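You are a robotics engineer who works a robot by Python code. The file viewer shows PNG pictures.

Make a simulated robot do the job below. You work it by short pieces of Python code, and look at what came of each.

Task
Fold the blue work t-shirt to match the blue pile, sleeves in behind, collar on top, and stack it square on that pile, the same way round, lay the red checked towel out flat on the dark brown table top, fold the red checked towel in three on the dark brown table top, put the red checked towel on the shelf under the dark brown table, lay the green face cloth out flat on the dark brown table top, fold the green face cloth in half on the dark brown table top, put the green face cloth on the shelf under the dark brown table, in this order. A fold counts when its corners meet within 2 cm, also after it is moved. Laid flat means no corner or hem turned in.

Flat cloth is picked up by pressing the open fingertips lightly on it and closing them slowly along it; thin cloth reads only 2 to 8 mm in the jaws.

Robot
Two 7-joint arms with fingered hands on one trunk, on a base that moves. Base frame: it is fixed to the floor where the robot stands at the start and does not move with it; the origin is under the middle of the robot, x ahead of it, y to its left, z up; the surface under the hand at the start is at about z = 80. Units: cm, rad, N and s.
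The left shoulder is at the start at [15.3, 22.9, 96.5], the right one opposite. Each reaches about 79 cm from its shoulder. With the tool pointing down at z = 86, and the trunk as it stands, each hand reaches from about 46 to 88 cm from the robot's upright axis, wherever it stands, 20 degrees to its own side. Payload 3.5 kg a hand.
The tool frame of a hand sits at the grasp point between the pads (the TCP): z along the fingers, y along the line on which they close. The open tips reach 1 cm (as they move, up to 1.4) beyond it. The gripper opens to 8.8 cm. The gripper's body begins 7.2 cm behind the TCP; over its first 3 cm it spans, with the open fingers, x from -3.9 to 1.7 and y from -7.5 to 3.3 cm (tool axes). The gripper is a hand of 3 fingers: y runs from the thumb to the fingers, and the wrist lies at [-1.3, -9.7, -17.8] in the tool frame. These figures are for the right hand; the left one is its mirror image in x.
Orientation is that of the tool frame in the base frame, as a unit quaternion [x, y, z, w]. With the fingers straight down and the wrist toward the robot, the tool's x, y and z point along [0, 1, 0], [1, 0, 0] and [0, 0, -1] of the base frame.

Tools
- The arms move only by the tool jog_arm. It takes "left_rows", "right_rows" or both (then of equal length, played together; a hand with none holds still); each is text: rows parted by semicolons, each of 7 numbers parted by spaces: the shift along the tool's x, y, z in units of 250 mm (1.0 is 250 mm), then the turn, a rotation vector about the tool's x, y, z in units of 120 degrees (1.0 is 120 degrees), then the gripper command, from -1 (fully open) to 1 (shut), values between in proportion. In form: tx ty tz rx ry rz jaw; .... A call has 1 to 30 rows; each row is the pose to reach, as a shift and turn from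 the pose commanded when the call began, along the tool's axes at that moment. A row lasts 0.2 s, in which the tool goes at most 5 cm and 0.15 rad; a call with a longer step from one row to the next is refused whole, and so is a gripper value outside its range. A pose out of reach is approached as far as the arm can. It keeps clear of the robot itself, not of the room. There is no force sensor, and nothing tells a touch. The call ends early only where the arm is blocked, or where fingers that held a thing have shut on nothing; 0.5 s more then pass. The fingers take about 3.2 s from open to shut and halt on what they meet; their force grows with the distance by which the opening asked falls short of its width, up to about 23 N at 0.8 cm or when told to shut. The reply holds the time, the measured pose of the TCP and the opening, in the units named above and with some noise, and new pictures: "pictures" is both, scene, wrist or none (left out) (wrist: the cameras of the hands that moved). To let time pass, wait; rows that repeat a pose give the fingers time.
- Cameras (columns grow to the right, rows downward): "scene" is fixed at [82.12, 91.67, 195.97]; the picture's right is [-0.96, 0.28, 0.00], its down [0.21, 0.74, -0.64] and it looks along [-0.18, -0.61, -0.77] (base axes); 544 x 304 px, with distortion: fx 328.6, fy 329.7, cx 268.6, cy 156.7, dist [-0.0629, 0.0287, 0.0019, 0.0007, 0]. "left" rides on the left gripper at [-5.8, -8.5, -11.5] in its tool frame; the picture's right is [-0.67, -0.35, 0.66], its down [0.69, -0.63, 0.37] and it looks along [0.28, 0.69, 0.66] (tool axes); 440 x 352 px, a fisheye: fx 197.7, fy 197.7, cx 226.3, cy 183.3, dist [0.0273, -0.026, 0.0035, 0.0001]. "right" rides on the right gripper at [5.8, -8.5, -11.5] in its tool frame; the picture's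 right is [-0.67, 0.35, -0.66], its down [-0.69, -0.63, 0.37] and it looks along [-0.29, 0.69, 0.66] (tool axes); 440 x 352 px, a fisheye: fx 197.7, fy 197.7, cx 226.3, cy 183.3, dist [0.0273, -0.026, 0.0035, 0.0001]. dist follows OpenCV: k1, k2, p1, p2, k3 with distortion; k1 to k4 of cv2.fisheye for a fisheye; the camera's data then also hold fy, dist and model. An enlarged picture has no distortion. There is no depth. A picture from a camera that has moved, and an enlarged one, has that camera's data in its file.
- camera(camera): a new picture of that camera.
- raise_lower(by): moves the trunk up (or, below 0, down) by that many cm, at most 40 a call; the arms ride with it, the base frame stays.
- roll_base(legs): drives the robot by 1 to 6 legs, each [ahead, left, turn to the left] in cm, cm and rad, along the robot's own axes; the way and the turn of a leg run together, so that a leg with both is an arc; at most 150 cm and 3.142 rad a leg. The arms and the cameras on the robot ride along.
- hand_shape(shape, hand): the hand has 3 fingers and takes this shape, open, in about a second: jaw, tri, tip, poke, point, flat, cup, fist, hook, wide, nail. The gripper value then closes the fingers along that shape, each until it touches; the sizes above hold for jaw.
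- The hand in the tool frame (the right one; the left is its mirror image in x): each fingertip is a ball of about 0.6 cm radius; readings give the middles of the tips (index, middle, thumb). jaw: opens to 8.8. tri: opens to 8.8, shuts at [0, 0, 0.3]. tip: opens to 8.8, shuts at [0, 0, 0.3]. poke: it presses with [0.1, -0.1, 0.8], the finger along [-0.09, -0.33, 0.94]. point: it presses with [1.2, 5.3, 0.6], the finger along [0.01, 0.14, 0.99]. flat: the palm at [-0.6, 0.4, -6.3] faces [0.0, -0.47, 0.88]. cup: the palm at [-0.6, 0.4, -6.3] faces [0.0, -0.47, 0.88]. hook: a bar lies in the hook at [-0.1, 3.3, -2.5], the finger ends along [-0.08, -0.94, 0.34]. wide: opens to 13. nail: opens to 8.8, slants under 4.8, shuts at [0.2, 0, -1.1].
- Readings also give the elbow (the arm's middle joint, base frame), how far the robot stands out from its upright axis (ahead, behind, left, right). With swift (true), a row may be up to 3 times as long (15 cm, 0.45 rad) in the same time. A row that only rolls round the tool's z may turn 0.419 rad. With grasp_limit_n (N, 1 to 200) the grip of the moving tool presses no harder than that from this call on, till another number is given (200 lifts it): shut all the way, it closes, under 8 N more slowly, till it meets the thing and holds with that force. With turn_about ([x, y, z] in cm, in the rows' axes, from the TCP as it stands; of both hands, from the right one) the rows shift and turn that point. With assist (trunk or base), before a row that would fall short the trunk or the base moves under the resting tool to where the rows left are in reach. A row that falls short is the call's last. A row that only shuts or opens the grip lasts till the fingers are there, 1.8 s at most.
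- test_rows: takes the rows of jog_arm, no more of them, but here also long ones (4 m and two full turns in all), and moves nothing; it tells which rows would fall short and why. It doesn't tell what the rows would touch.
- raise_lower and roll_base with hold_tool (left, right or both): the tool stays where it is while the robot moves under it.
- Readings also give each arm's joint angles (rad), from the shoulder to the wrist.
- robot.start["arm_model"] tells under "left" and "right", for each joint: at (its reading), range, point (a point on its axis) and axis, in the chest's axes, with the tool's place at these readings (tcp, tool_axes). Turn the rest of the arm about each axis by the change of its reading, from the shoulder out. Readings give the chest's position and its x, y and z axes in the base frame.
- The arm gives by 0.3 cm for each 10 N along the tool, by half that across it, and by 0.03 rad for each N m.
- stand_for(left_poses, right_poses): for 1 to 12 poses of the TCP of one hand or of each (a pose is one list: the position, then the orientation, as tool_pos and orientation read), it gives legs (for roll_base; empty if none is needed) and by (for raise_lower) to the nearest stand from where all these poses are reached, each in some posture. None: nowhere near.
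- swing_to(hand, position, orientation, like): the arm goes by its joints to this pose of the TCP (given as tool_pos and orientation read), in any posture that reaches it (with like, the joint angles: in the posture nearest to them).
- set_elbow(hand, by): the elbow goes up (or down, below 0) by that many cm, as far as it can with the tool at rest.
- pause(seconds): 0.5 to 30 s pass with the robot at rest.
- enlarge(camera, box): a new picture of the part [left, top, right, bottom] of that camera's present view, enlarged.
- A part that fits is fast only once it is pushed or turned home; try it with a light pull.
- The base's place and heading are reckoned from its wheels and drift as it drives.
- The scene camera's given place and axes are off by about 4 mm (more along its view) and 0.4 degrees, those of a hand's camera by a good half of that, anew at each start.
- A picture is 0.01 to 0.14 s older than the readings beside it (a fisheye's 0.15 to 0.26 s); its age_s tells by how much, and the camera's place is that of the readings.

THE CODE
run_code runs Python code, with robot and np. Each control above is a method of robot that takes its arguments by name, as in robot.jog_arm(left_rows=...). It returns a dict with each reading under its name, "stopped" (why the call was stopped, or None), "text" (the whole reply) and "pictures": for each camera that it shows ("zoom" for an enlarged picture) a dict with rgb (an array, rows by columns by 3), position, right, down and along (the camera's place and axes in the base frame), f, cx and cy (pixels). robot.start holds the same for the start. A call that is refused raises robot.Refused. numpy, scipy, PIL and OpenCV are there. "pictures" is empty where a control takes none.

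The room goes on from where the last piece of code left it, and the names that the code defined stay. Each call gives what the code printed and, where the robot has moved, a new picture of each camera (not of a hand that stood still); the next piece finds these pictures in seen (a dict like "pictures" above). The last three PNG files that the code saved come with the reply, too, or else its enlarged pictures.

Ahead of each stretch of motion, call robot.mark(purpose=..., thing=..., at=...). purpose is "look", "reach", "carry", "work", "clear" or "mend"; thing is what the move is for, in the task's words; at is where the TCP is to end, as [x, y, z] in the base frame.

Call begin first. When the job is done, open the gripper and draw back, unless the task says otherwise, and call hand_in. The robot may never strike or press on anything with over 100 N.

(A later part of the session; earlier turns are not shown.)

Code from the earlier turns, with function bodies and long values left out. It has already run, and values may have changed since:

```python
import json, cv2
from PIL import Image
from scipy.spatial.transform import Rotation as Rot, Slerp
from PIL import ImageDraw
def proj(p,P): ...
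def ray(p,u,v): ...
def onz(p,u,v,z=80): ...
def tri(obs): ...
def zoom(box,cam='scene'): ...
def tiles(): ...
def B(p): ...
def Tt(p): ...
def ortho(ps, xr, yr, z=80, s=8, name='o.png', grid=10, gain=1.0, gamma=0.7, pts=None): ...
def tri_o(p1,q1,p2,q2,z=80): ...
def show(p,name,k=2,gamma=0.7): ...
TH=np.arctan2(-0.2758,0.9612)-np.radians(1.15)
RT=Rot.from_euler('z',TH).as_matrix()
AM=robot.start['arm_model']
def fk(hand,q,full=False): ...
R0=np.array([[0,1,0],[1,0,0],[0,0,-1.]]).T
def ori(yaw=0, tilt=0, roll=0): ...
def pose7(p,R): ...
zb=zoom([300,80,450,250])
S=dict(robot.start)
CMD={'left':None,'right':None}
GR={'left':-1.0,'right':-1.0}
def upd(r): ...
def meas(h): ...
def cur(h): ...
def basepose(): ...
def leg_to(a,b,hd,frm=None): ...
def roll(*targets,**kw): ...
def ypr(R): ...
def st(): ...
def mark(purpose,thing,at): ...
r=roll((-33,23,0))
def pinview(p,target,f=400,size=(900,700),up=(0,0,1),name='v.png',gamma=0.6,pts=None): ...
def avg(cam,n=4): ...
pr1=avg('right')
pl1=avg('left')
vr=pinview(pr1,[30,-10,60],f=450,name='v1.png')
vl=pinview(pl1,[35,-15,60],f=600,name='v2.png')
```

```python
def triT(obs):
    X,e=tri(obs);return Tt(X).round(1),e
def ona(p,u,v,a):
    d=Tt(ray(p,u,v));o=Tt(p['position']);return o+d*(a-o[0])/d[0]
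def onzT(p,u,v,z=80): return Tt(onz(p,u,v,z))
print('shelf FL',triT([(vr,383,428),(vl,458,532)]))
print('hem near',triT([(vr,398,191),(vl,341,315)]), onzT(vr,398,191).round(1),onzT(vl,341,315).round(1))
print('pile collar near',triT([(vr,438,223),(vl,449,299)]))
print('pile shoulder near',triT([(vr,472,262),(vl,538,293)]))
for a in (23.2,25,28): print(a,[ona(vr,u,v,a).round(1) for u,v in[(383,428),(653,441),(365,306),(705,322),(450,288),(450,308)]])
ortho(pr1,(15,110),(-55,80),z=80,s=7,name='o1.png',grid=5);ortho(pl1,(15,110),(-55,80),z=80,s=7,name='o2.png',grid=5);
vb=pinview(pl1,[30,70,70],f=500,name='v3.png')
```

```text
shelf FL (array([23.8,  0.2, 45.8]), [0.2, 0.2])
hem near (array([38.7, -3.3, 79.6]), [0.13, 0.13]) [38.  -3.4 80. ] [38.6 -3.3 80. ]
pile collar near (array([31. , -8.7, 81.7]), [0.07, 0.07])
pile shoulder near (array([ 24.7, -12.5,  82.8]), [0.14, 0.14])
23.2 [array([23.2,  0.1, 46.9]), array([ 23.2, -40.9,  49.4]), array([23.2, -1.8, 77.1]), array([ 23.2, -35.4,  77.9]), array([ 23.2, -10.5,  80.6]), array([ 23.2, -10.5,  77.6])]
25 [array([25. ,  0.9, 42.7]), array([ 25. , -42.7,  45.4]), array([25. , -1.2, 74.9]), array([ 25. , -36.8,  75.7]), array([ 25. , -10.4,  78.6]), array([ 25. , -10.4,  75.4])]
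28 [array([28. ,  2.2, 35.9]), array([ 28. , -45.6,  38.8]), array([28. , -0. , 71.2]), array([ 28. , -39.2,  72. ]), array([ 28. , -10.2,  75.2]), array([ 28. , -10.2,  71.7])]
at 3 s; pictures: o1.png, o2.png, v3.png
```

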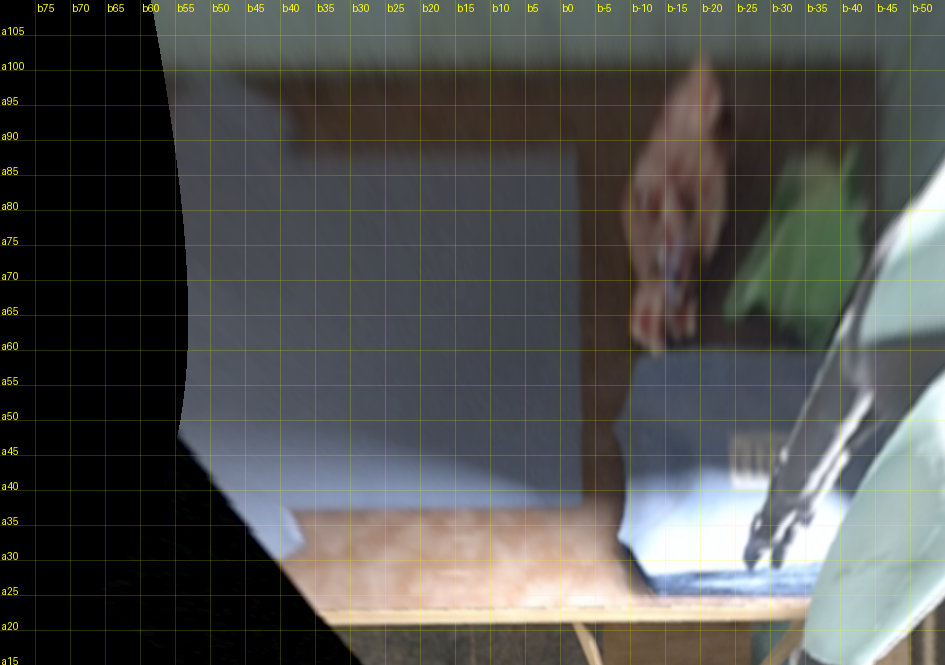

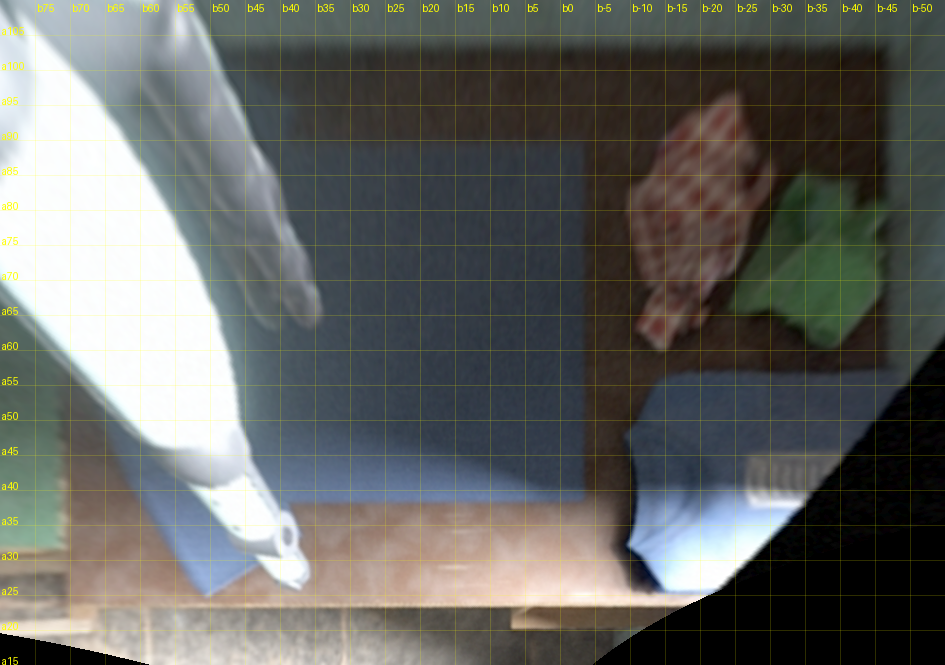

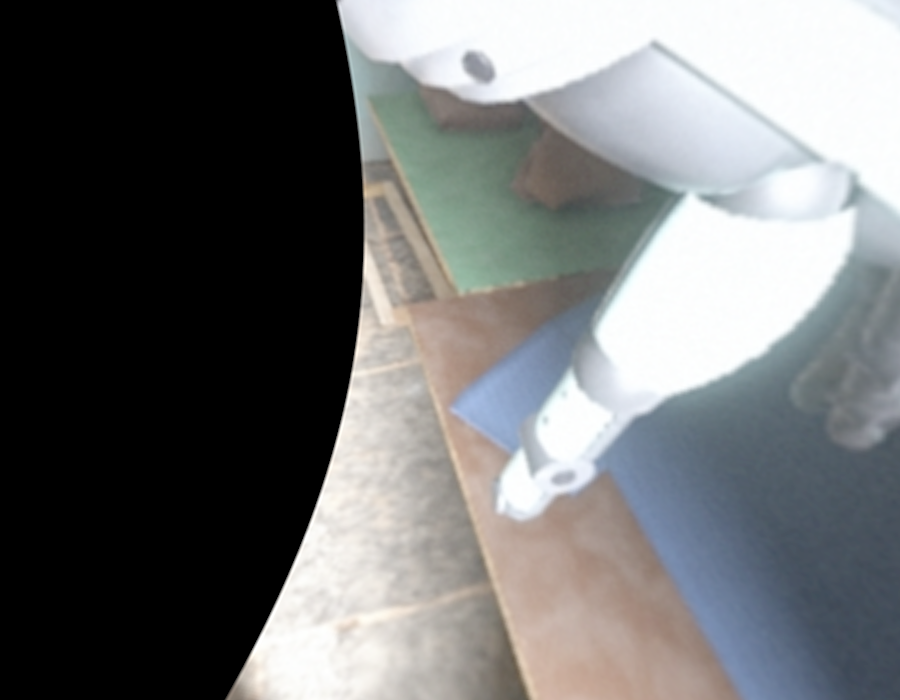

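```python
from scipy.interpolate import PchipInterpolator
def g_of(w): return float(np.clip(1-2*w/8.8,-1,1))
def plan(L=None,Rr=None,v=4.5,wmax=0.14,lin=False,ns=None,dg=0.125,start=None):
    W={h:w for h,w in(('left',L),('right',Rr)) if w}
    K=len(next(iter(W.values())));P={};Q={};G={}
    for h,w in W.items():
        p,R=cur(h) if start is None else start[h][:2];g=GR[h] if start is None else start[h][2]
        P[h]=[p];Q[h]=[R];G[h]=[g]
        for x in w:
            P[h].append(np.array(x[0],float) if x[0] is not None else P[h][-1])
            Q[h].append(x[1] if len(x)>1 and x[1] is not None else Q[h][-1])
            G[h].append(g_of(x[2]) if len(x)>2 and x[2] is not None else G[h][-1])
    vs=v if np.ndim(v) else [v]*K
    n=[max(max(np.linalg.norm(P[h][k+1]-P[h][k])/vs[k],Rot.from_matrix(Q[h][k].T@Q[h][k+1]).magnitude()/wmax,abs(G[h][k+1]-G[h][k])/dg,0.5) for h in W) for k in range(K)] if ns is None else ns
    t=np.concatenate([[0],np.cumsum(n)]);N=int(np.ceil(t[-1]-1e-6))
    while True:
        ts=np.linspace(0,t[-1],N+1);out={};ok=True
        for h in W:
            A=np.array(P[h])
            pp=np.stack([np.interp(ts,t,A[:,i]) for i in range(3)],1) if (lin or K==1) else PchipInterpolator(t,A)(ts)
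            rr=Slerp(t,Rot.from_matrix(np.array(Q[h])))(np.clip(ts,0,t[-1]));gg=np.interp(ts,t,G[h])
            if np.linalg.norm(np.diff(pp,axis=0),axis=1).max()>4.9 or (rr[:-1].inv()*rr[1:]).magnitude().max()>0.147: ok=False
            out[h]=[(pp[i],rr[i].as_matrix(),gg[i]) for i in range(N+1)]
        if ok: return out
        N+=1
def rows_of(seq):
    p0,R_0,_=seq[0];s=[]
    for p,R,g in seq[1:]:
        d=R_0.T@(p-p0)/25.;w=Rot.from_matrix(R_0.T@R).as_rotvec()/np.radians(120)
        s.append(' '.join('%.5f'%x for x in list(d)+list(w)+[g]))
    return ';'.join(s)
def test(out):
    N=len(next(iter(out.values())))-1
    idx=[0]+sorted(set(np.linspace(1,N,min(N,30)).round().astype(int)))
    r=robot.test_rows(**{h+'_rows':rows_of([s[i] for i in idx]) for h,s in out.items()});print(N,'rows:',r['text']);return r
def run(out,**kw):
    N=len(next(iter(out.values())))-1;i=0
    nc=int(np.ceil(N/30));step=int(np.ceil(N/nc))
    while i<N:
        j=min(N,i+step)
        r=upd(robot.jog_arm(**{h+'_rows':rows_of(s[i:j+1]) for h,s in out.items()},**kw))
        for h,s in out.items(): CMD[h]=(s[j][0].copy(),s[j][1].copy());GR[h]=float(s[j][2])
        err={h:(meas(h)[0]-s[j][0]).round(2) for h,s in out.items()}
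        if r['stopped'] or max(np.linalg.norm(e) for e in err.values())>1.5:
            print('STOPPED',r['stopped'],err);print(r['text'][:400]);return r
        i=j
    print(N,'rows; err',err,'w',{h:S[h+'_gripper_width'] for h in out});return r
def move(L=None,Rr=None,kw={},**k): return run(plan(L,Rr,**k),**kw)
D0=ori(0,0)
o=plan(L=[([28.2,46,90],D0,4.5),([28.3,48.4,82.4],D0,4.5)],Rr=[([34,-4,92],D0,4.5),([38.4,-1.3,82.4],D0,4.5)],v=[4.5,3])
test(o)
```

```text
15 rows: right hand would fall short: row 14, 15 (row 14: joint 2 at its end (1 is at the shoulder); short by 0.8 cm and 0.0 rad; another posture of the arm reaches the last pose; with assist the robot looks for a place from which the rows are in reach)
left fingertips at the last pose, as now bent (base frame): [[45.8, 36.1, 82.3], [46.3, 37.4, 82.2], [36.5, 39.5, 82.4]]
right fingertips at the last pose, as now bent (base frame): [[41.1, -13.4, 82.4], [40.8, -14.8, 82.3], [31.5, -11.0, 82.5]]
at 3 s; pictures: scene
```

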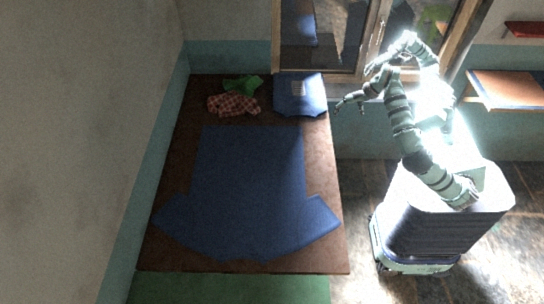

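```python
from scipy.optimize import least_squares
def chest():
    return Tt(S['chest position']), RT.T@np.array(S['chest axes']).T
CH0=(np.array([9.9,0,95.14]),Rot.from_euler('y',0.424).as_matrix())
def chest_at(a,b,hd,ch=None):
    ch=CH0 if ch is None else ch
    Rz=Rot.from_euler('z',hd,degrees=True).as_matrix();return np.array([a,b,0])+Rz@ch[0],Rz@ch[1]
def jac(h,q):
    p,R,pts,axs=fk(h,q,True);return p,R,np.vstack([np.cross(axs,p-pts).T/20.,axs.T]),pts
def ik(h,p,R,q0,ch=None,it=60,qref=None,k=0.0):
    cp,cR=chest() if ch is None else ch
    pt=cR.T@(np.array(p,float)-cp);Rt=cR.T@R;q=np.array(q0,float);lim=np.array(AM[h]['range'])
    for i in range(it):
        pc,Rc,J,pts=jac(h,q);e=np.r_[(pt-pc)/20.,Rot.from_matrix(Rt@Rc.T).as_rotvec()]
        if np.linalg.norm(e)<2e-4 and (qref is None or i>15): break
        w=np.ones(7)
        for _ in range(3):
            Jw=J*w;dq=w*(Jw.T@np.linalg.solve(Jw@Jw.T+1e-3*np.eye(6),e))
            hit=((q+dq<lim[:,0])|(q+dq>lim[:,1]))&(w>0)
            if not hit.any():break
            w[hit]=0
        if qref is not None and i<15:
            dq+=(np.eye(7)-np.linalg.pinv(J)@J)@(np.array(qref)-q)*0.3
        dq*=min(1,0.4/(np.abs(dq).max()+1e-9));q=np.clip(q+dq,lim[:,0],lim[:,1])
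    pc,Rc,J,pts=jac(h,q)
    return q,np.linalg.norm(pt-pc),Rot.from_matrix(Rt@Rc.T).magnitude(),pts@cR.T+cp
rng=np.random.default_rng(0)
def sols(h,p,R,ch=None,n=30,pr=True):
    lim=np.array(AM[h]['range']);out=[]
    for i in range(n):
        q,e,er,pts=ik(h,p,R,rng.uniform(lim[:,0],lim[:,1]),ch)
        if e<0.1 and er<0.01: out.append((q,np.minimum(q-lim[:,0],lim[:,1]-q).min(),pts[3]))
    out.sort(key=lambda x:-x[1])
    if pr:
        for q,m,el in out[:12]: print(q.round(2),'m%.2f'%m,'elb',el.round(0))
    return out
for h,p in(('right',[38.4,-1.3,82.4]),('left',[28.3,48.4,82.4])):
    print(h);sols(h,p,D0);
print(ik('left',[28.3,48.4,82.4],D0,S['left_joint angles'])[:3])
```

```text
right
[ 1.53  1.09 -0.73  1.57  1.52 -1.67  1.24] m0.95 elb [  7. -19.  92.]
[ 1.38  0.88 -0.37  1.56  1.41 -1.95  1.21] m0.91 elb [  8. -16.  86.]
[ 1.32  0.51  0.07  1.55  1.16 -2.28  1.06] m0.58 elb [ 9. -8. 80.]
[1.42 0.13 0.49 1.56 2.1  2.34 2.09] m0.53 elb [ 9.  2. 79.]
[ 2.24  1.25 -1.84  1.58 -2.01  1.04 -2.48] m0.52 elb [  6. -19. 106.]
[ 1.74  1.21 -1.08  1.57 -2.39  1.45 -2.73] m0.27 elb [  6. -20.  97.]
[ 1.68  1.19 -0.99  1.57 -2.45  1.5  -2.77] m0.23 elb [  7. -20.  96.]
[ 2.61 -0.01  2.45  1.56  1.43  0.95  1.81] m0.12 elb [  7.  14. 109.]
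[ 2.64  0.03  2.51  1.56 -1.27 -0.89 -0.85] m0.06 elb [  7.  13. 110.]
left
[ 1.86  1.52 -1.31  2.04 -2.31  1.36 -2.45] m0.48 elb [ -1.  71. 101.]
[1.11 0.67 0.05 2.   2.61 2.65 2.49] m0.22 elb [ 4. 60. 78.]
[ 1.11  0.66  0.05  2.    1.67 -2.65  1.55] m0.21 elb [ 4. 60. 77.]
[1.11 0.73 0.01 2.   2.73 2.57 2.61] m0.13 elb [ 4. 61. 78.]
[-0.37  2.45  0.72  1.89  1.7  -0.84  1.34] m0.11 elb [ -3.  65. 111.]
[ 2.57 -0.29  2.2   2.03 -0.78 -1.37 -0.93] m0.11 elb [  4.  25. 105.]
[ 1.11  0.79 -0.03  2.    2.86  2.48  2.73] m0.00 elb [ 4. 63. 79.]
(array([ 2.07481365,  1.53523247, -1.56973204,  2.03955512,  1.58220825,
       -1.25869597,  1.45886349]), np.float64(0.0006396332049235884), 1.643080508048093e-05)
at 3 s; pictures: none, as the robot has not moved
```

```python
def swing(h,p,R,like=None):
    P=pose7(p,R);kw={} if like is None else dict(like=[float(x) for x in like])
    r=upd(robot.swing_to(hand=h,position=P[:3],orientation=P[3:],**kw));CMD[h]=(np.array(p,float),R.copy());print('swing',r['stopped'],(meas(h)[0]-p).round(2));return r
q=ik('right',[36,-2.5,91],D0,[1.9,1.2,-1.3,1.6,1.7,-1.3,1.35])[0];print(q.round(2))
mark('reach','blue work t-shirt, near hem corner',[36,-2.5,91])
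swing('right',[36,-2.5,91],D0,q)
mark('reach','blue work t-shirt, near sleeve and hem',[28.3,48.4,82.4])
o=plan(L=[([28.2,46,90],D0,4.5),([28.3,48.4,82.4],D0,4.5)],Rr=[([38,-1.6,87],D0,4.5),([38.4,-1.3,82.4],D0,4.5)],v=[4.5,3])
r=test(o)
if 'short' not in r['text']: run(o)
st()
```

```text
[ 2.04  1.34 -1.28  1.61  1.82 -1.5   1.23]
swing None [-0.01 -0.06 -0.04]
12 rows: every row is in reach
left fingertips at the last pose, as now bent (base frame): [[45.8, 36.1, 82.4], [46.3, 37.4, 82.3], [36.5, 39.5, 82.5]]
right fingertips at the last pose, as now bent (base frame): [[41.1, -13.5, 82.2], [40.8, -14.9, 82.1], [31.5, -11.1, 82.3]]
12 rows; err {'left': array([-0.06,  0.09,  0.19]), 'right': array([-0.03, -0.01, -0.06])} w {'left': 4.56, 'right': 4.52}
left p [28.24 48.49 82.59] ytr [ 0.2 -0.1  0.1] w 4.56 q [ 1.64  1.5  -1.01  2.05  1.63 -1.5   1.48] elb [-1. 71. 99.] tips [[-0.54, 2.81, 0.21], [0.94, 2.91, 0.22], [-0.02, -2.86, 0.31]]
right p [38.37 -1.31 82.34] ytr [ 0.2 -0.   0.2] w 4.52 q [ 1.86  1.26 -1.26  1.61  1.61 -1.35  1.26] elb [  6. -21.  99.] tips [[0.56, 2.9, 0.3], [-0.87, 2.96, 0.29], [0.0, -2.94, 0.22]]
t 11.2 base [-31.8  22.5   0.3] chest [-22.3  22.8  95.2] bow 0.425 travel [-5.3, 40.1]
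at 11 s; pictures: scene, right, left
```

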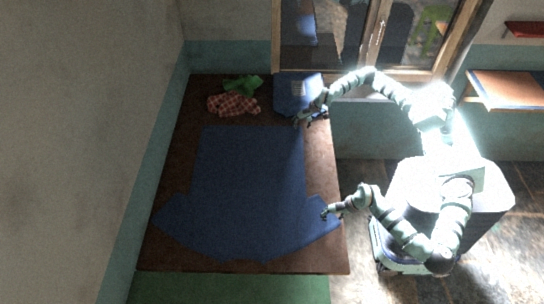

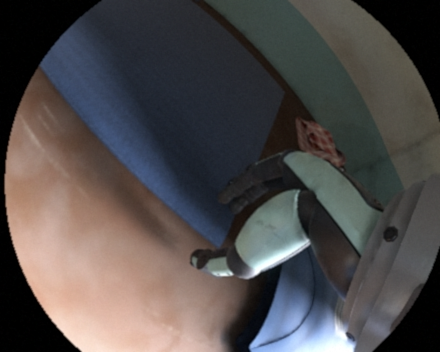

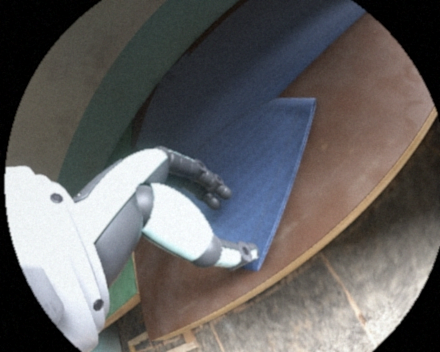

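```python
def tips(h):
    p,R=meas(h);return p+np.array(S[h+'_fingertips'])@R.T
def handview(h,c=None,r=12,z=80,name=None,s=25,n=2,gamma=0.7):
    p=avg(h,n);c=meas(h)[0] if c is None else c
    ortho(p,(c[0]-r,c[0]+r),(c[1]-r,c[1]+r),z=z,s=s,name=name or h+'.png',grid=2,pts=tips(h),gamma=gamma);return p
pl2=handview('left');pr2=handview('right')
zs=zoom([280,90,380,240]);
def drawtips(p,name,k=2,gamma=0.7):
    im=((p['rgb']/255.)**gamma*255).astype(np.uint8)
    I=Image.fromarray(im).resize((int(im.shape[1]*k),int(im.shape[0]*k)),Image.LANCZOS);D=ImageDraw.Draw(I)
    for h in('left','right'):
        for q in tips(h):
            u,v=(proj(p,B(q))+0.5)*k;D.ellipse([u-2,v-2,u+2,v+2],outline=(255,0,255))
    I.save(name)
a=zoom([305,195,365,230]);b=zoom([275,105,335,140]);drawtips(a,'a.png',1.5);drawtips(b,'b.png',1.5)
Image.fromarray(np.vstack([np.array(Image.open('a.png')),np.array(Image.open('b.png'))])).save('ab.png')
Image.open('left.png').save('l.png');Image.open('right.png').save('r.png');Image.open('ab.png').save('ab2.png')
```

```text
at 11 s; pictures: l.png, r.png, ab2.png
```

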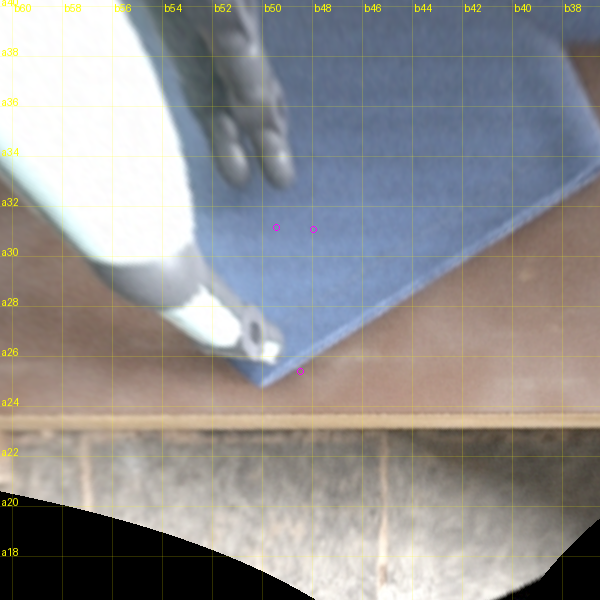

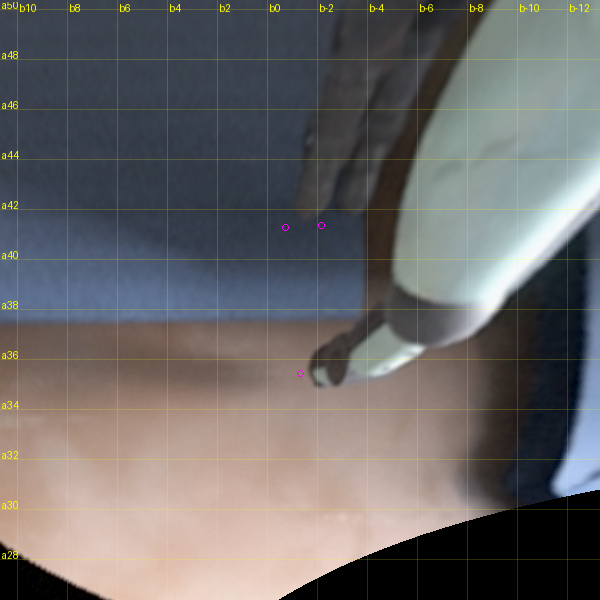

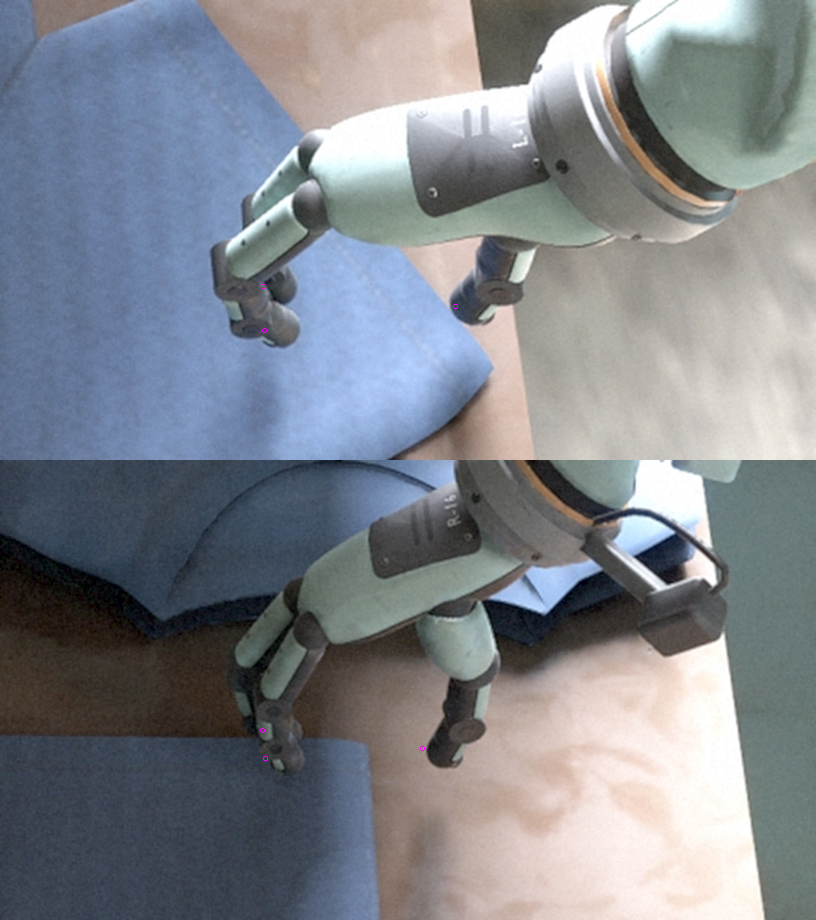

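```python
mark('reach','blue work t-shirt, near sleeve and hem',[29.1,49.7,80.9])
def rep():
    for h in('left','right'):
        p,R=meas(h);print('  ',h,'z %.2f'%p[2],'cmd %.2f'%CMD[h][0][2],'ytr',ypr(R).round(2),'tipz',tips(h)[:,2].round(2),S[h+'_fingertips'],'w',S[h+'_gripper_width'])
move(L=[([29.1,49.6,81.2],)],Rr=[([39.1,-1.6,81.35],)],v=0.8);rep()
move(L=[([29.1,49.6,80.9],)],Rr=[([39.1,-1.6,81.05],)],v=0.8);rep()
```

```text
3 rows; err {'left': array([-0.03,  0.17,  0.16]), 'right': array([0.05, 0.04, 0.01])} w {'left': 4.56, 'right': 4.52}
   left z 81.36 cmd 81.20 ytr [ 0.17 -0.16 -0.02] tipz [81.14 81.13 81.06] [[-0.54, 2.81, 0.21], [0.94, 2.91, 0.22], [-0.02, -2.86, 0.31]] w 4.56
   right z 81.36 cmd 81.35 ytr [ 0.17 -0.02  0.16] tipz [81.06 81.07 81.14] [[0.56, 2.9, 0.3], [-0.87, 2.96, 0.29], [0.0, -2.94, 0.22]] w 4.52
1 rows; err {'left': array([-0.03,  0.12,  0.3 ]), 'right': array([0.07, 0.06, 0.15])} w {'left': 4.56, 'right': 4.52}
   left z 81.20 cmd 80.90 ytr [ 0.17 -0.02  0.16] tipz [80.99 80.98 80.89] [[-0.54, 2.81, 0.21], [0.94, 2.91, 0.22], [-0.02, -2.86, 0.31]] w 4.56
   right z 81.20 cmd 81.05 ytr [0.17 0.07 0.09] tipz [80.9  80.91 80.98] [[0.56, 2.9, 0.3], [-0.87, 2.96, 0.29], [0.0, -2.94, 0.22]] w 4.52
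at 13 s; pictures: scene, right, left
```

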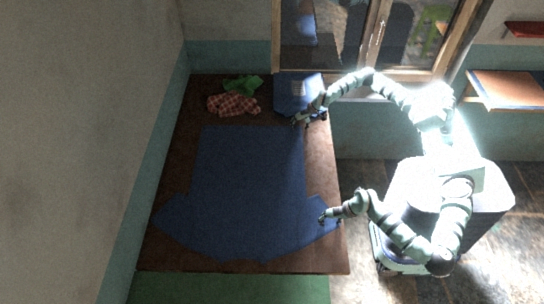

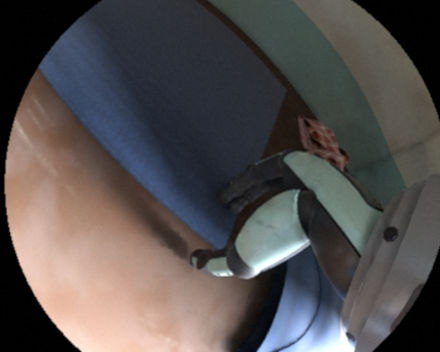

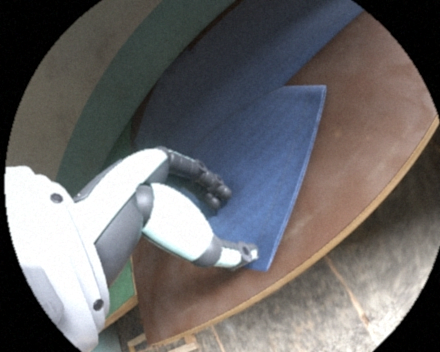

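```python
move(L=[([29.1,49.6,80.6],)],Rr=[([39.1,-1.6,80.75],)],ns=[2]);rep()
```

```text
2 rows; err {'left': array([-0.06,  0.13,  0.54]), 'right': array([0.05, 0.03, 0.35])} w {'left': 4.49, 'right': 4.52}
   left z 81.14 cmd 80.60 ytr [0.17 0.32 0.05] tipz [80.95 80.94 80.94] [[-0.54, 2.81, 0.21], [0.94, 2.91, 0.22], [0.01, -2.98, 0.18]] w 4.49
   right z 81.10 cmd 80.75 ytr [0.33 0.48 0.07] tipz [80.83 80.83 80.86] [[0.56, 2.9, 0.3], [-0.87, 2.96, 0.29], [0.0, -2.94, 0.22]] w 4.52
at 14 s; pictures: scene
```

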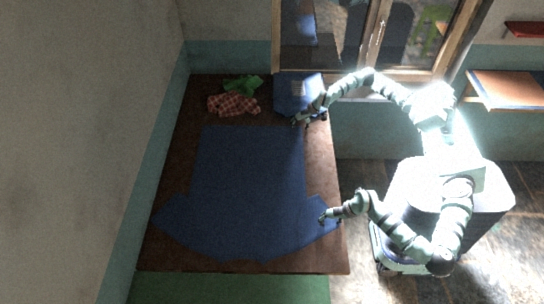

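```python
mark('work','blue work t-shirt, pinch near sleeve and hem',[29.1,49.6,80.8])
move(L=[([29.1,49.6,80.75],None,4.1),(None,None,0),(None,None,0)],Rr=[([39.1,-1.6,80.85],None,4.1),(None,None,0),(None,None,0)],ns=[1,11,2]);rep()
def both_zoom(name='ab.png',r=9,k=1.3,dz=0):
    ims=[]
    for h in('left','right'):
        u,v=proj(robot.start['pictures']['scene'],B(meas(h)[0]+[0,0,dz]))
        p=zoom([max(0,u-45),max(0,v-25),min(544,u+45),min(304,v+25)]);drawtips(p,'t.png',k);ims.append(np.array(Image.open('t.png')))
    Image.fromarray(np.vstack(ims)).save(name)
def tipview(h,name,f=700,n=2):
    p=avg(h,n);return pinview(p,meas(h)[0],f=f,size=(700,560),name=name,gamma=0.7)
both_zoom();tipview('left','l.png');tipview('right','r.png');
```

```text
14 rows; err {'left': array([-0.07,  0.17,  0.32]), 'right': array([-0.03,  0.09,  0.22])} w {'left': 0.85, 'right': 0.2}
   left z 81.07 cmd 80.75 ytr [ 0.17 -0.    0.  ] tipz [80.87 81.02 81.02] [[-0.19, 0.87, 0.2], [0.91, 0.88, 0.05], [0.07, -0.27, 0.05]] w 0.85
   right z 81.07 cmd 80.85 ytr [0.17 0.07 0.09] tipz [81.07 80.87 81.27] [[0.39, 0.16, 0.0], [-1.01, 0.54, 0.2], [-0.08, 0.47, -0.2]] w 0.2
at 19 s; pictures: scene, right, left, ab.png, l.png, r.png
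```

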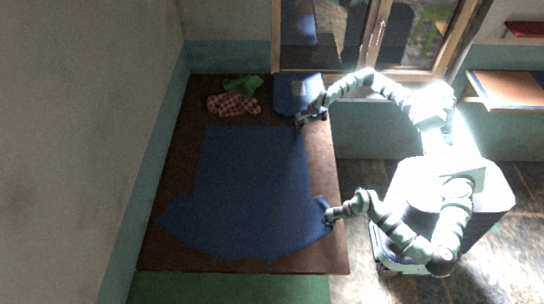

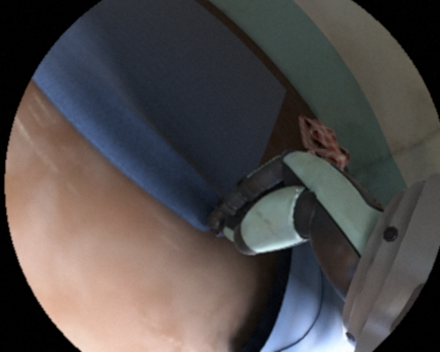

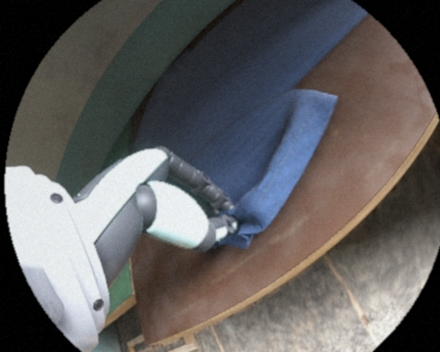

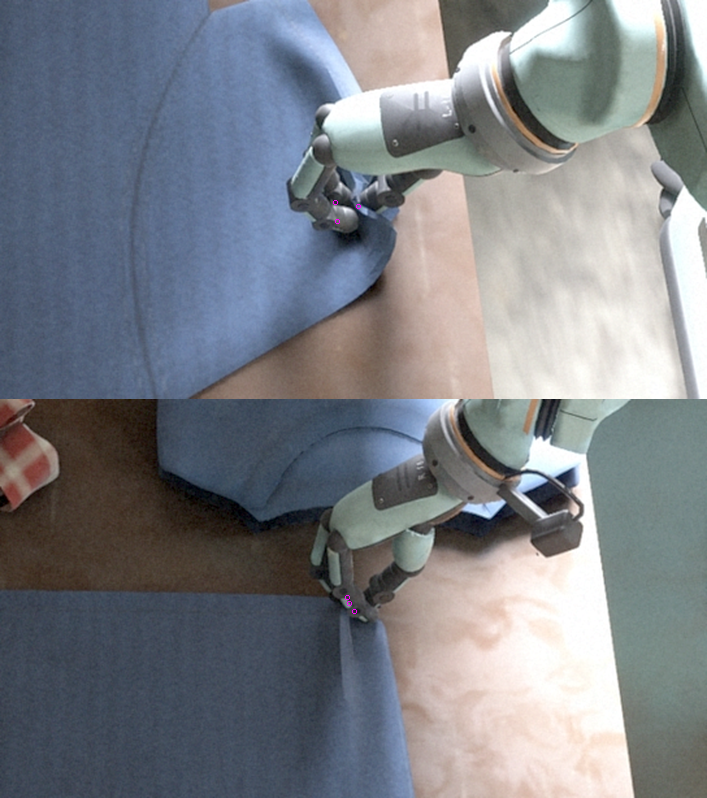

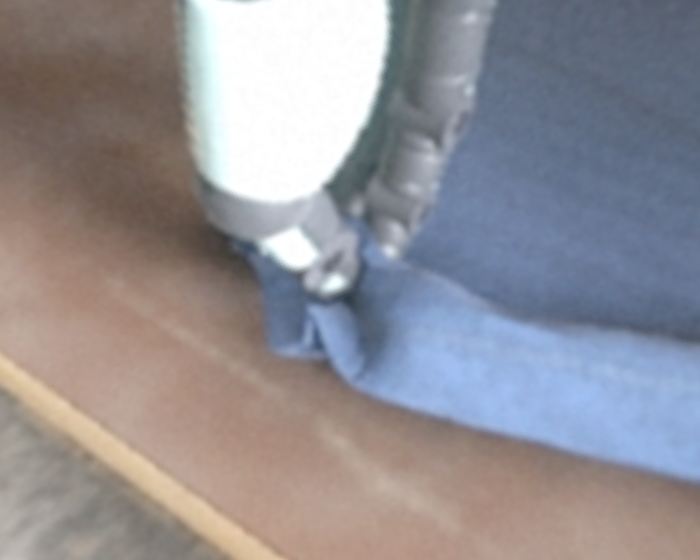

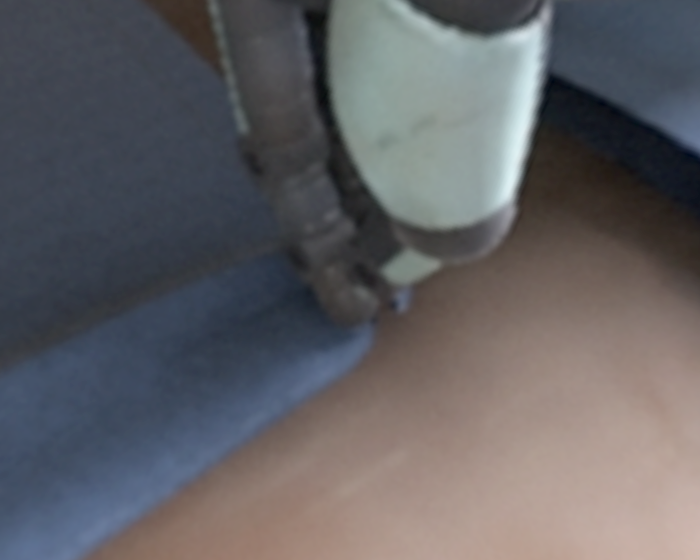

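```python
mark('work','blue work t-shirt, draw it nearer',[25,49.6,85])
o=plan(L=[([28.6,49.6,83],),([25,49.6,85],)],Rr=[([38.6,-1.6,83],),([35,-1.6,85],)],v=1.5)
run(o);rep()
both_zoom();tipview('left','l.png');tipview('right','r.png');
```

```text
5 rows; err {'left': array([-0.09,  0.08,  0.17]), 'right': array([0.05, 0.  , 0.01])} w {'left': 0.44, 'right': 0.17}
   left z 85.17 cmd 85.00 ytr [ 0.17 -0.    0.  ] tipz [84.88 84.86 85.19] [[-0.64, 0.7, 0.29], [1.0, 0.82, 0.31], [0.16, -0.2, -0.02]] w 0.44
   right z 85.01 cmd 85.00 ytr [0.17 0.07 0.09] tipz [84.95 84.72 85.18] [[0.52, -0.05, 0.06], [-1.12, 0.75, 0.29], [-0.24, 0.41, -0.17]] w 0.17
at 22 s; pictures: scene, right, left, ab.png, l.png, r.png
```

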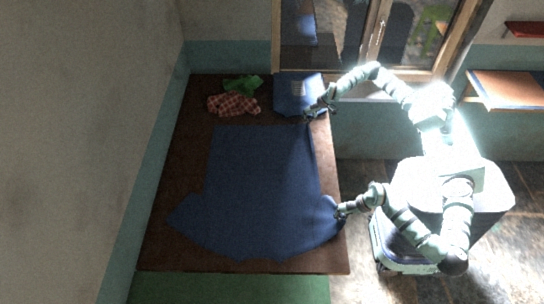

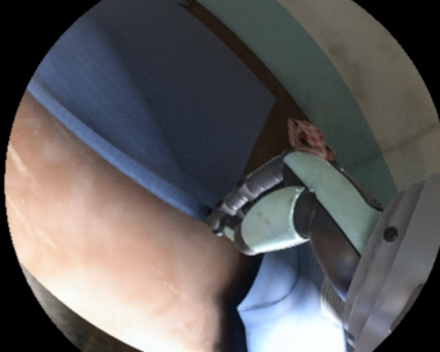

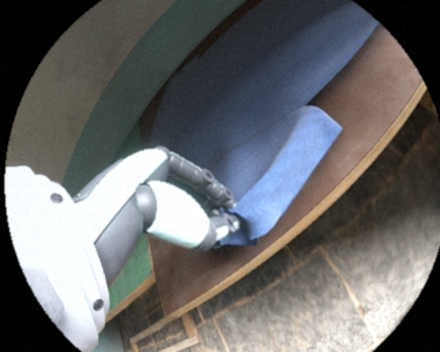

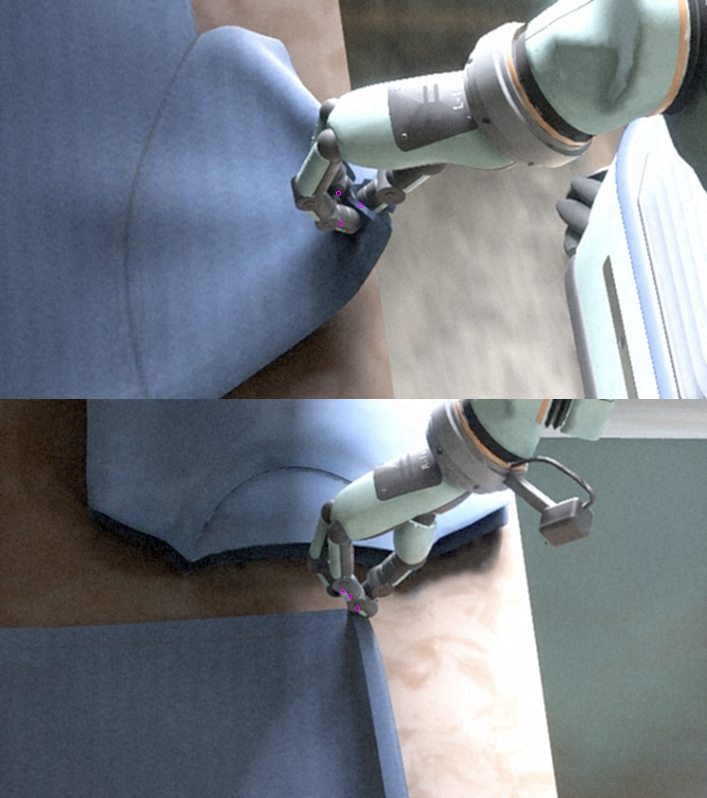

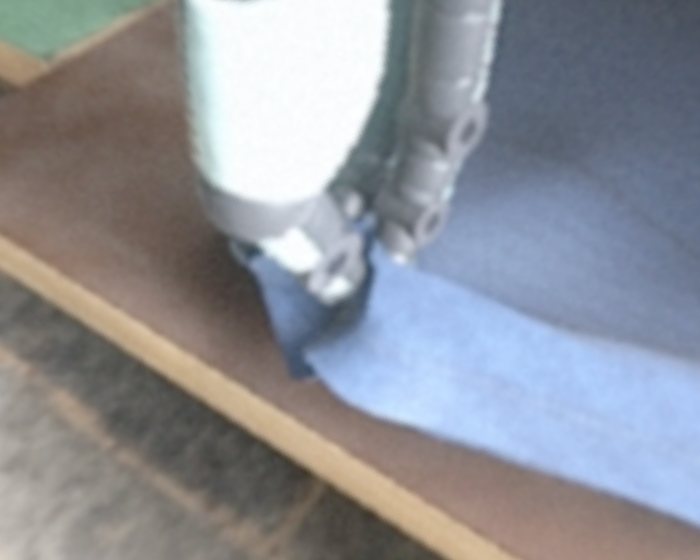

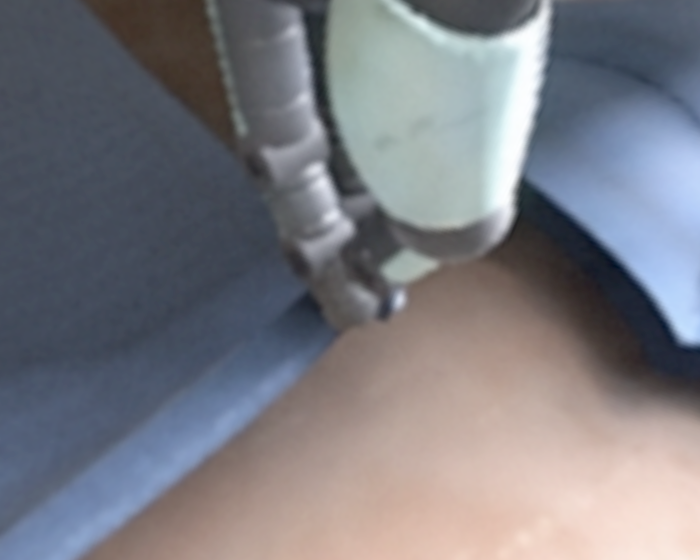

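```python
mark('work','blue work t-shirt, draw it nearer',[12,49.6,86])
o=plan(L=[([12.5,49.6,86],)],Rr=[([22.5,-1.6,86],)],v=1.6)
r=test(o)
if 'short' not in r['text']: run(o)
st()
def top(ar=(5,105),br=(-50,75),z=80,s=8,name='o.png',grid=5,gamma=0.7,pts=None,n=(2,2)):
    sc=robot.start['pictures']['scene'];ps=[]
    def box(a0,a1,b0,b1):
        uv=proj(sc,B([[a,b,z] for a in(a0,a1) for b in(b0,b1)]));lo=np.maximum(uv.min(0)-3,0);hi=np.minimum(uv.max(0)+3,[544,304]);return [lo[0],lo[1],hi[0],hi[1]]
    ps.append(zoom(box(*ar,*br)))
    A=np.linspace(*ar,n[0]+1);Bb=np.linspace(*br,n[1]+1)
    if n!=(1,1):
        for i in range(n[0]):
            for j in range(n[1]): ps.append(zoom(box(A[i],A[i+1],Bb[j],Bb[j+1])))
    ortho(ps,ar,br,z=z,s=s,name=name,grid=grid,gamma=gamma,pts=pts);return ps
top(n=(1,3));
```

```text
8 rows: every row is in reach
left fingertips at the last pose, as now bent (base frame): [[27.1, 43.0, 85.8], [27.6, 44.6, 85.8], [26.4, 44.0, 86.1]]
right fingertips at the last pose, as now bent (base frame): [[21.2, -7.7, 86.0], [21.4, -9.4, 85.7], [21.3, -8.5, 86.2]]
8 rows; err {'left': array([0.01, 0.05, 0.13]), 'right': array([ 0.02,  0.02, -0.02])} w {'left': 0.44, 'right': 0.17}
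left p [12.51 49.65 86.13] ytr [ 0.2 -0.   0. ] w 0.44 q [ 0.53  1.78  0.35  2.52  1.95 -1.68  1.67] elb [-12.  76. 100.] tips [[-0.64, 0.7, 0.29], [1.0, 0.82, 0.31], [0.16, -0.2, -0.02]]
right p [22.52 -1.58 85.98] ytr [0.2 0.1 0.1] w 0.17 q [ 1.94  1.66 -1.24  2.27  1.74 -1.51  1.6 ] elb [ -4. -27. 103.] tips [[0.52, -0.05, 0.06], [-1.12, 0.75, 0.29], [-0.24, 0.41, -0.17]]
t 24.6 base [-31.8  22.5   0.3] chest [-22.4  22.8  95.1] bow 0.426 travel [-5.3, 40.1]
at 25 s; pictures: scene, right, left, o.png
```

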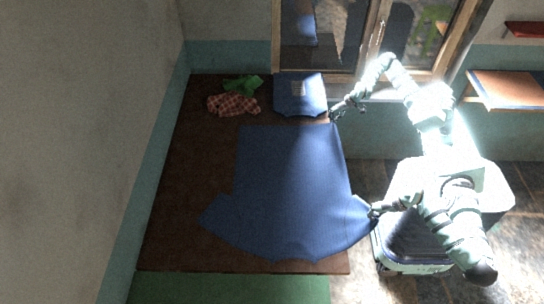

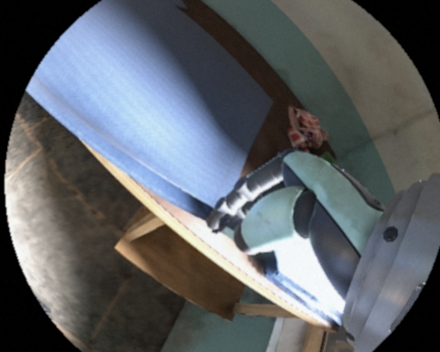

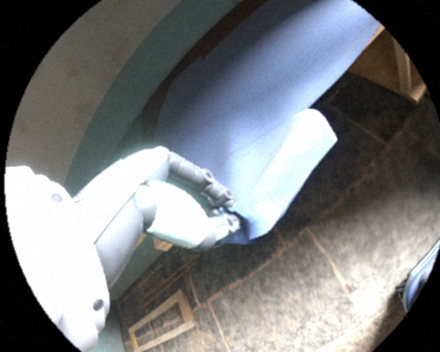

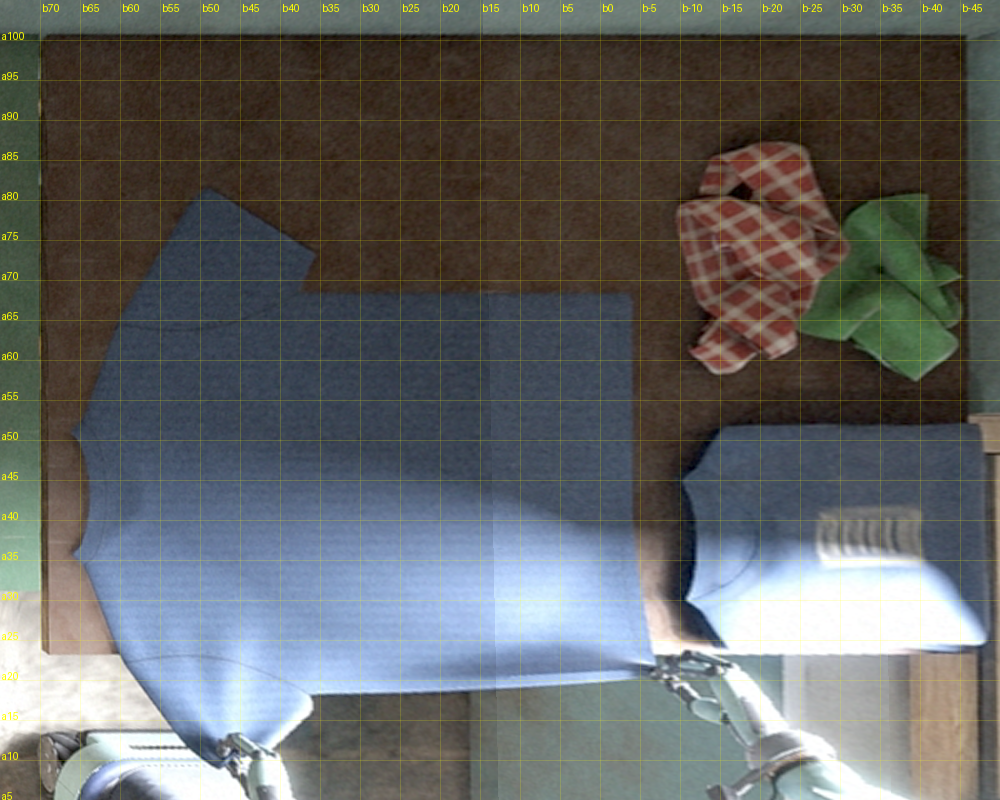

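```python
mark('work','blue work t-shirt, fold near side in',[47,49.6,83])
L=[([19,49.6,92.5],ori(0,0)),([30,49.6,95.5],ori(0,-3)),([40.5,49.6,91],ori(0,-6)),([46.3,49.6,83.2],ori(0,-8))]
Rr=[([25.5,-1.6,87.5],ori(0,-4)),([30,-1.6,88.3],ori(0,-12)),([34.3,-1.6,86.3],ori(0,-20)),([36.6,-1.6,83],ori(0,-25))]
o=plan(L,Rr,v=2.2)
r=test(o)
if 'short' not in r['text']: run(o)
st();top(ar=(15,85),br=(-15,75),s=11,n=(1,2));tipview('left','l.png',f=450);tipview('right','r.png',f=450);
```

```text
19 rows: left hand would fall short: row 13, 14, 15, 16, 17, 18, 19 (row 13: joint 2 at its end (1 is at the shoulder); short by 1.8 cm and 0.0 rad; another posture of the arm reaches the last pose; with assist the robot looks for a place from which the rows are in reach)
left fingertips at the last pose, as now bent (base frame): [[59.4, 33.1, 83.0], [59.8, 34.6, 83.0], [58.7, 34.0, 83.4]]
right fingertips at the last pose, as now bent (base frame): [[34.6, -11.8, 83.0], [34.7, -13.5, 82.4], [34.9, -12.7, 83.0]]
left p [12.51 49.65 86.13] ytr [ 0.2 -0.   0. ] w 0.44 q [ 0.53  1.78  0.35  2.52  1.95 -1.68  1.67] elb [-12.  76. 100.] tips [[-0.64, 0.7, 0.29], [1.0, 0.82, 0.31], [0.16, -0.2, -0.02]]
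right p [22.52 -1.58 85.98] ytr [0.2 0.1 0.1] w 0.17 q [ 1.94  1.66 -1.24  2.27  1.74 -1.51  1.6 ] elb [ -4. -27. 103.] tips [[0.52, -0.05, 0.06], [-1.12, 0.75, 0.29], [-0.24, 0.41, -0.17]]
t 24.6 base [-31.8  22.5   0.3] chest [-22.4  22.8  95.1] bow 0.426 travel [-5.3, 40.1]
at 25 s; pictures: scene, o.png, l.png, r.png
```

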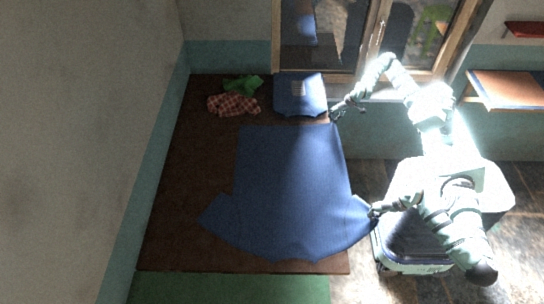

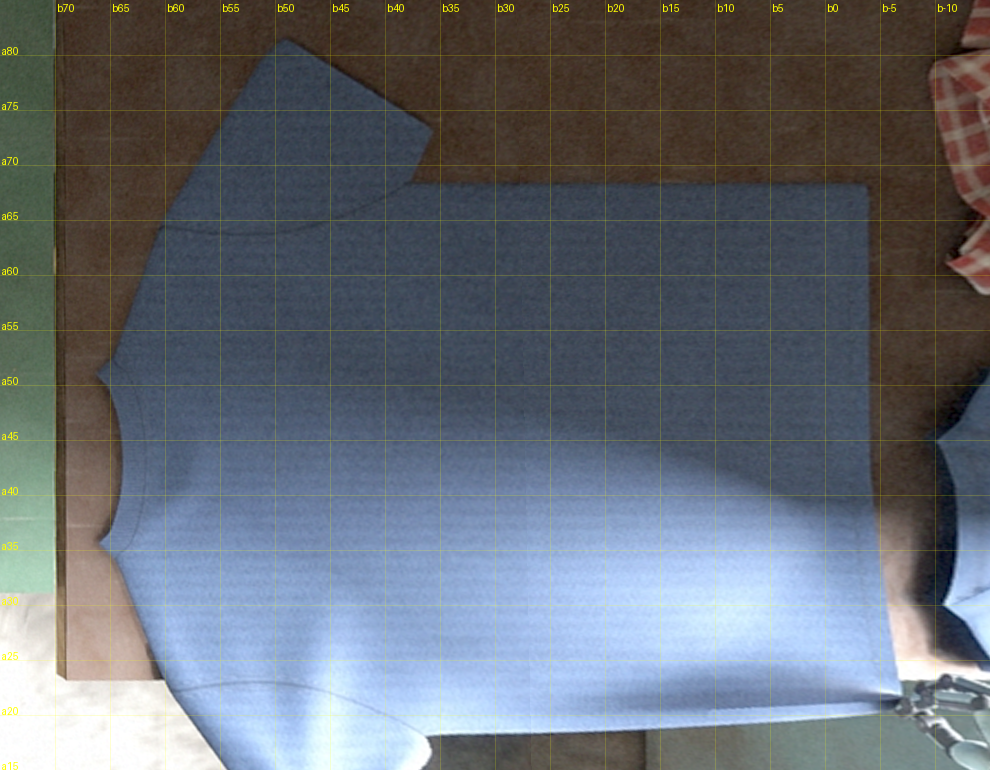

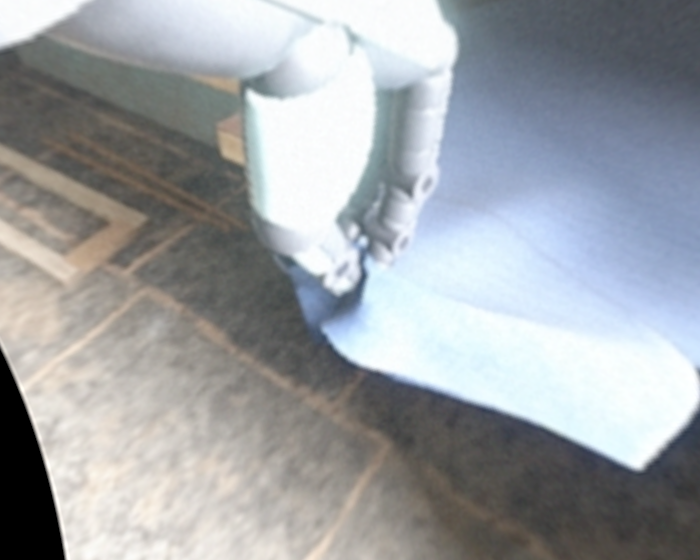

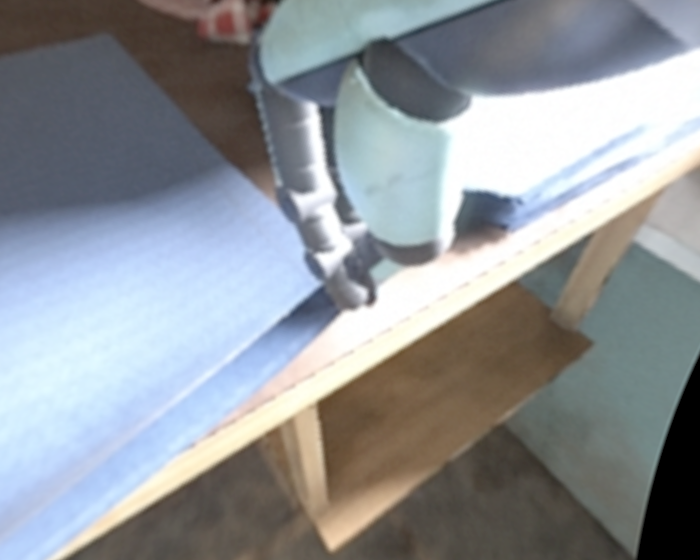

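```python
def selfmotion(h,p,R,q0,ch=None,step=0.12,n=25):
    res=[];lim=np.array(AM[h]['range'])
    for sg in(1,-1):
        q=np.array(q0,float);prev=None;lst=[]
        for i in range(n):
            J=jac(h,q)[2];nv=np.linalg.svd(J)[2][-1]
            if prev is None: nv=nv*sg
            elif nv@prev<0: nv=-nv
            prev=nv;q2,e,er,pts=ik(h,p,R,np.clip(q+step*nv,lim[:,0],lim[:,1]),ch)
            if e>0.15 or np.linalg.norm(q2-q)<0.02: break
            q=q2;lst.append((q.copy(),pts[3]))
        res=res+lst if sg==-1 else lst[::-1]
    return res
p,R=meas('left')
for q,el in selfmotion('left',p,R,S['left_joint angles'],step=0.25,n=14): print(q.round(2),el.round(1))
```

```text
[-1.15  1.9   1.87  2.46  1.78 -1.47  1.61] [-13.3  74.7 104.1]
[-1.1   1.9   1.82  2.46  1.79 -1.47  1.61] [-13.3  74.7 104.1]
[-0.91  1.9   1.65  2.46  1.8  -1.48  1.61] [-13.2  74.7 103.9]
[-0.73  1.9   1.48  2.46  1.82 -1.48  1.62] [-13.2  74.8 103.8]
[-0.55  1.9   1.31  2.46  1.83 -1.49  1.62] [-13.1  74.8 103.6]
[-0.37  1.9   1.14  2.46  1.85 -1.5   1.62] [-13.   74.9 103.5]
[-0.18  1.89  0.97  2.47  1.86 -1.5   1.62] [-12.9  74.9 103.3]
[-0.    1.89  0.8   2.48  1.88 -1.52  1.63] [-12.8  75.  103.1]
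[ 0.18  1.88  0.63  2.49  1.89 -1.53  1.63] [-12.6  75.1 102.8]
[ 0.36  1.86  0.46  2.5   1.9  -1.56  1.64] [-12.4  75.2 102.2]
[ 0.62  1.79  0.25  2.51  1.93 -1.66  1.67] [-11.4  75.6 100.2]
at 25 s; pictures: none, as the robot has not moved
```

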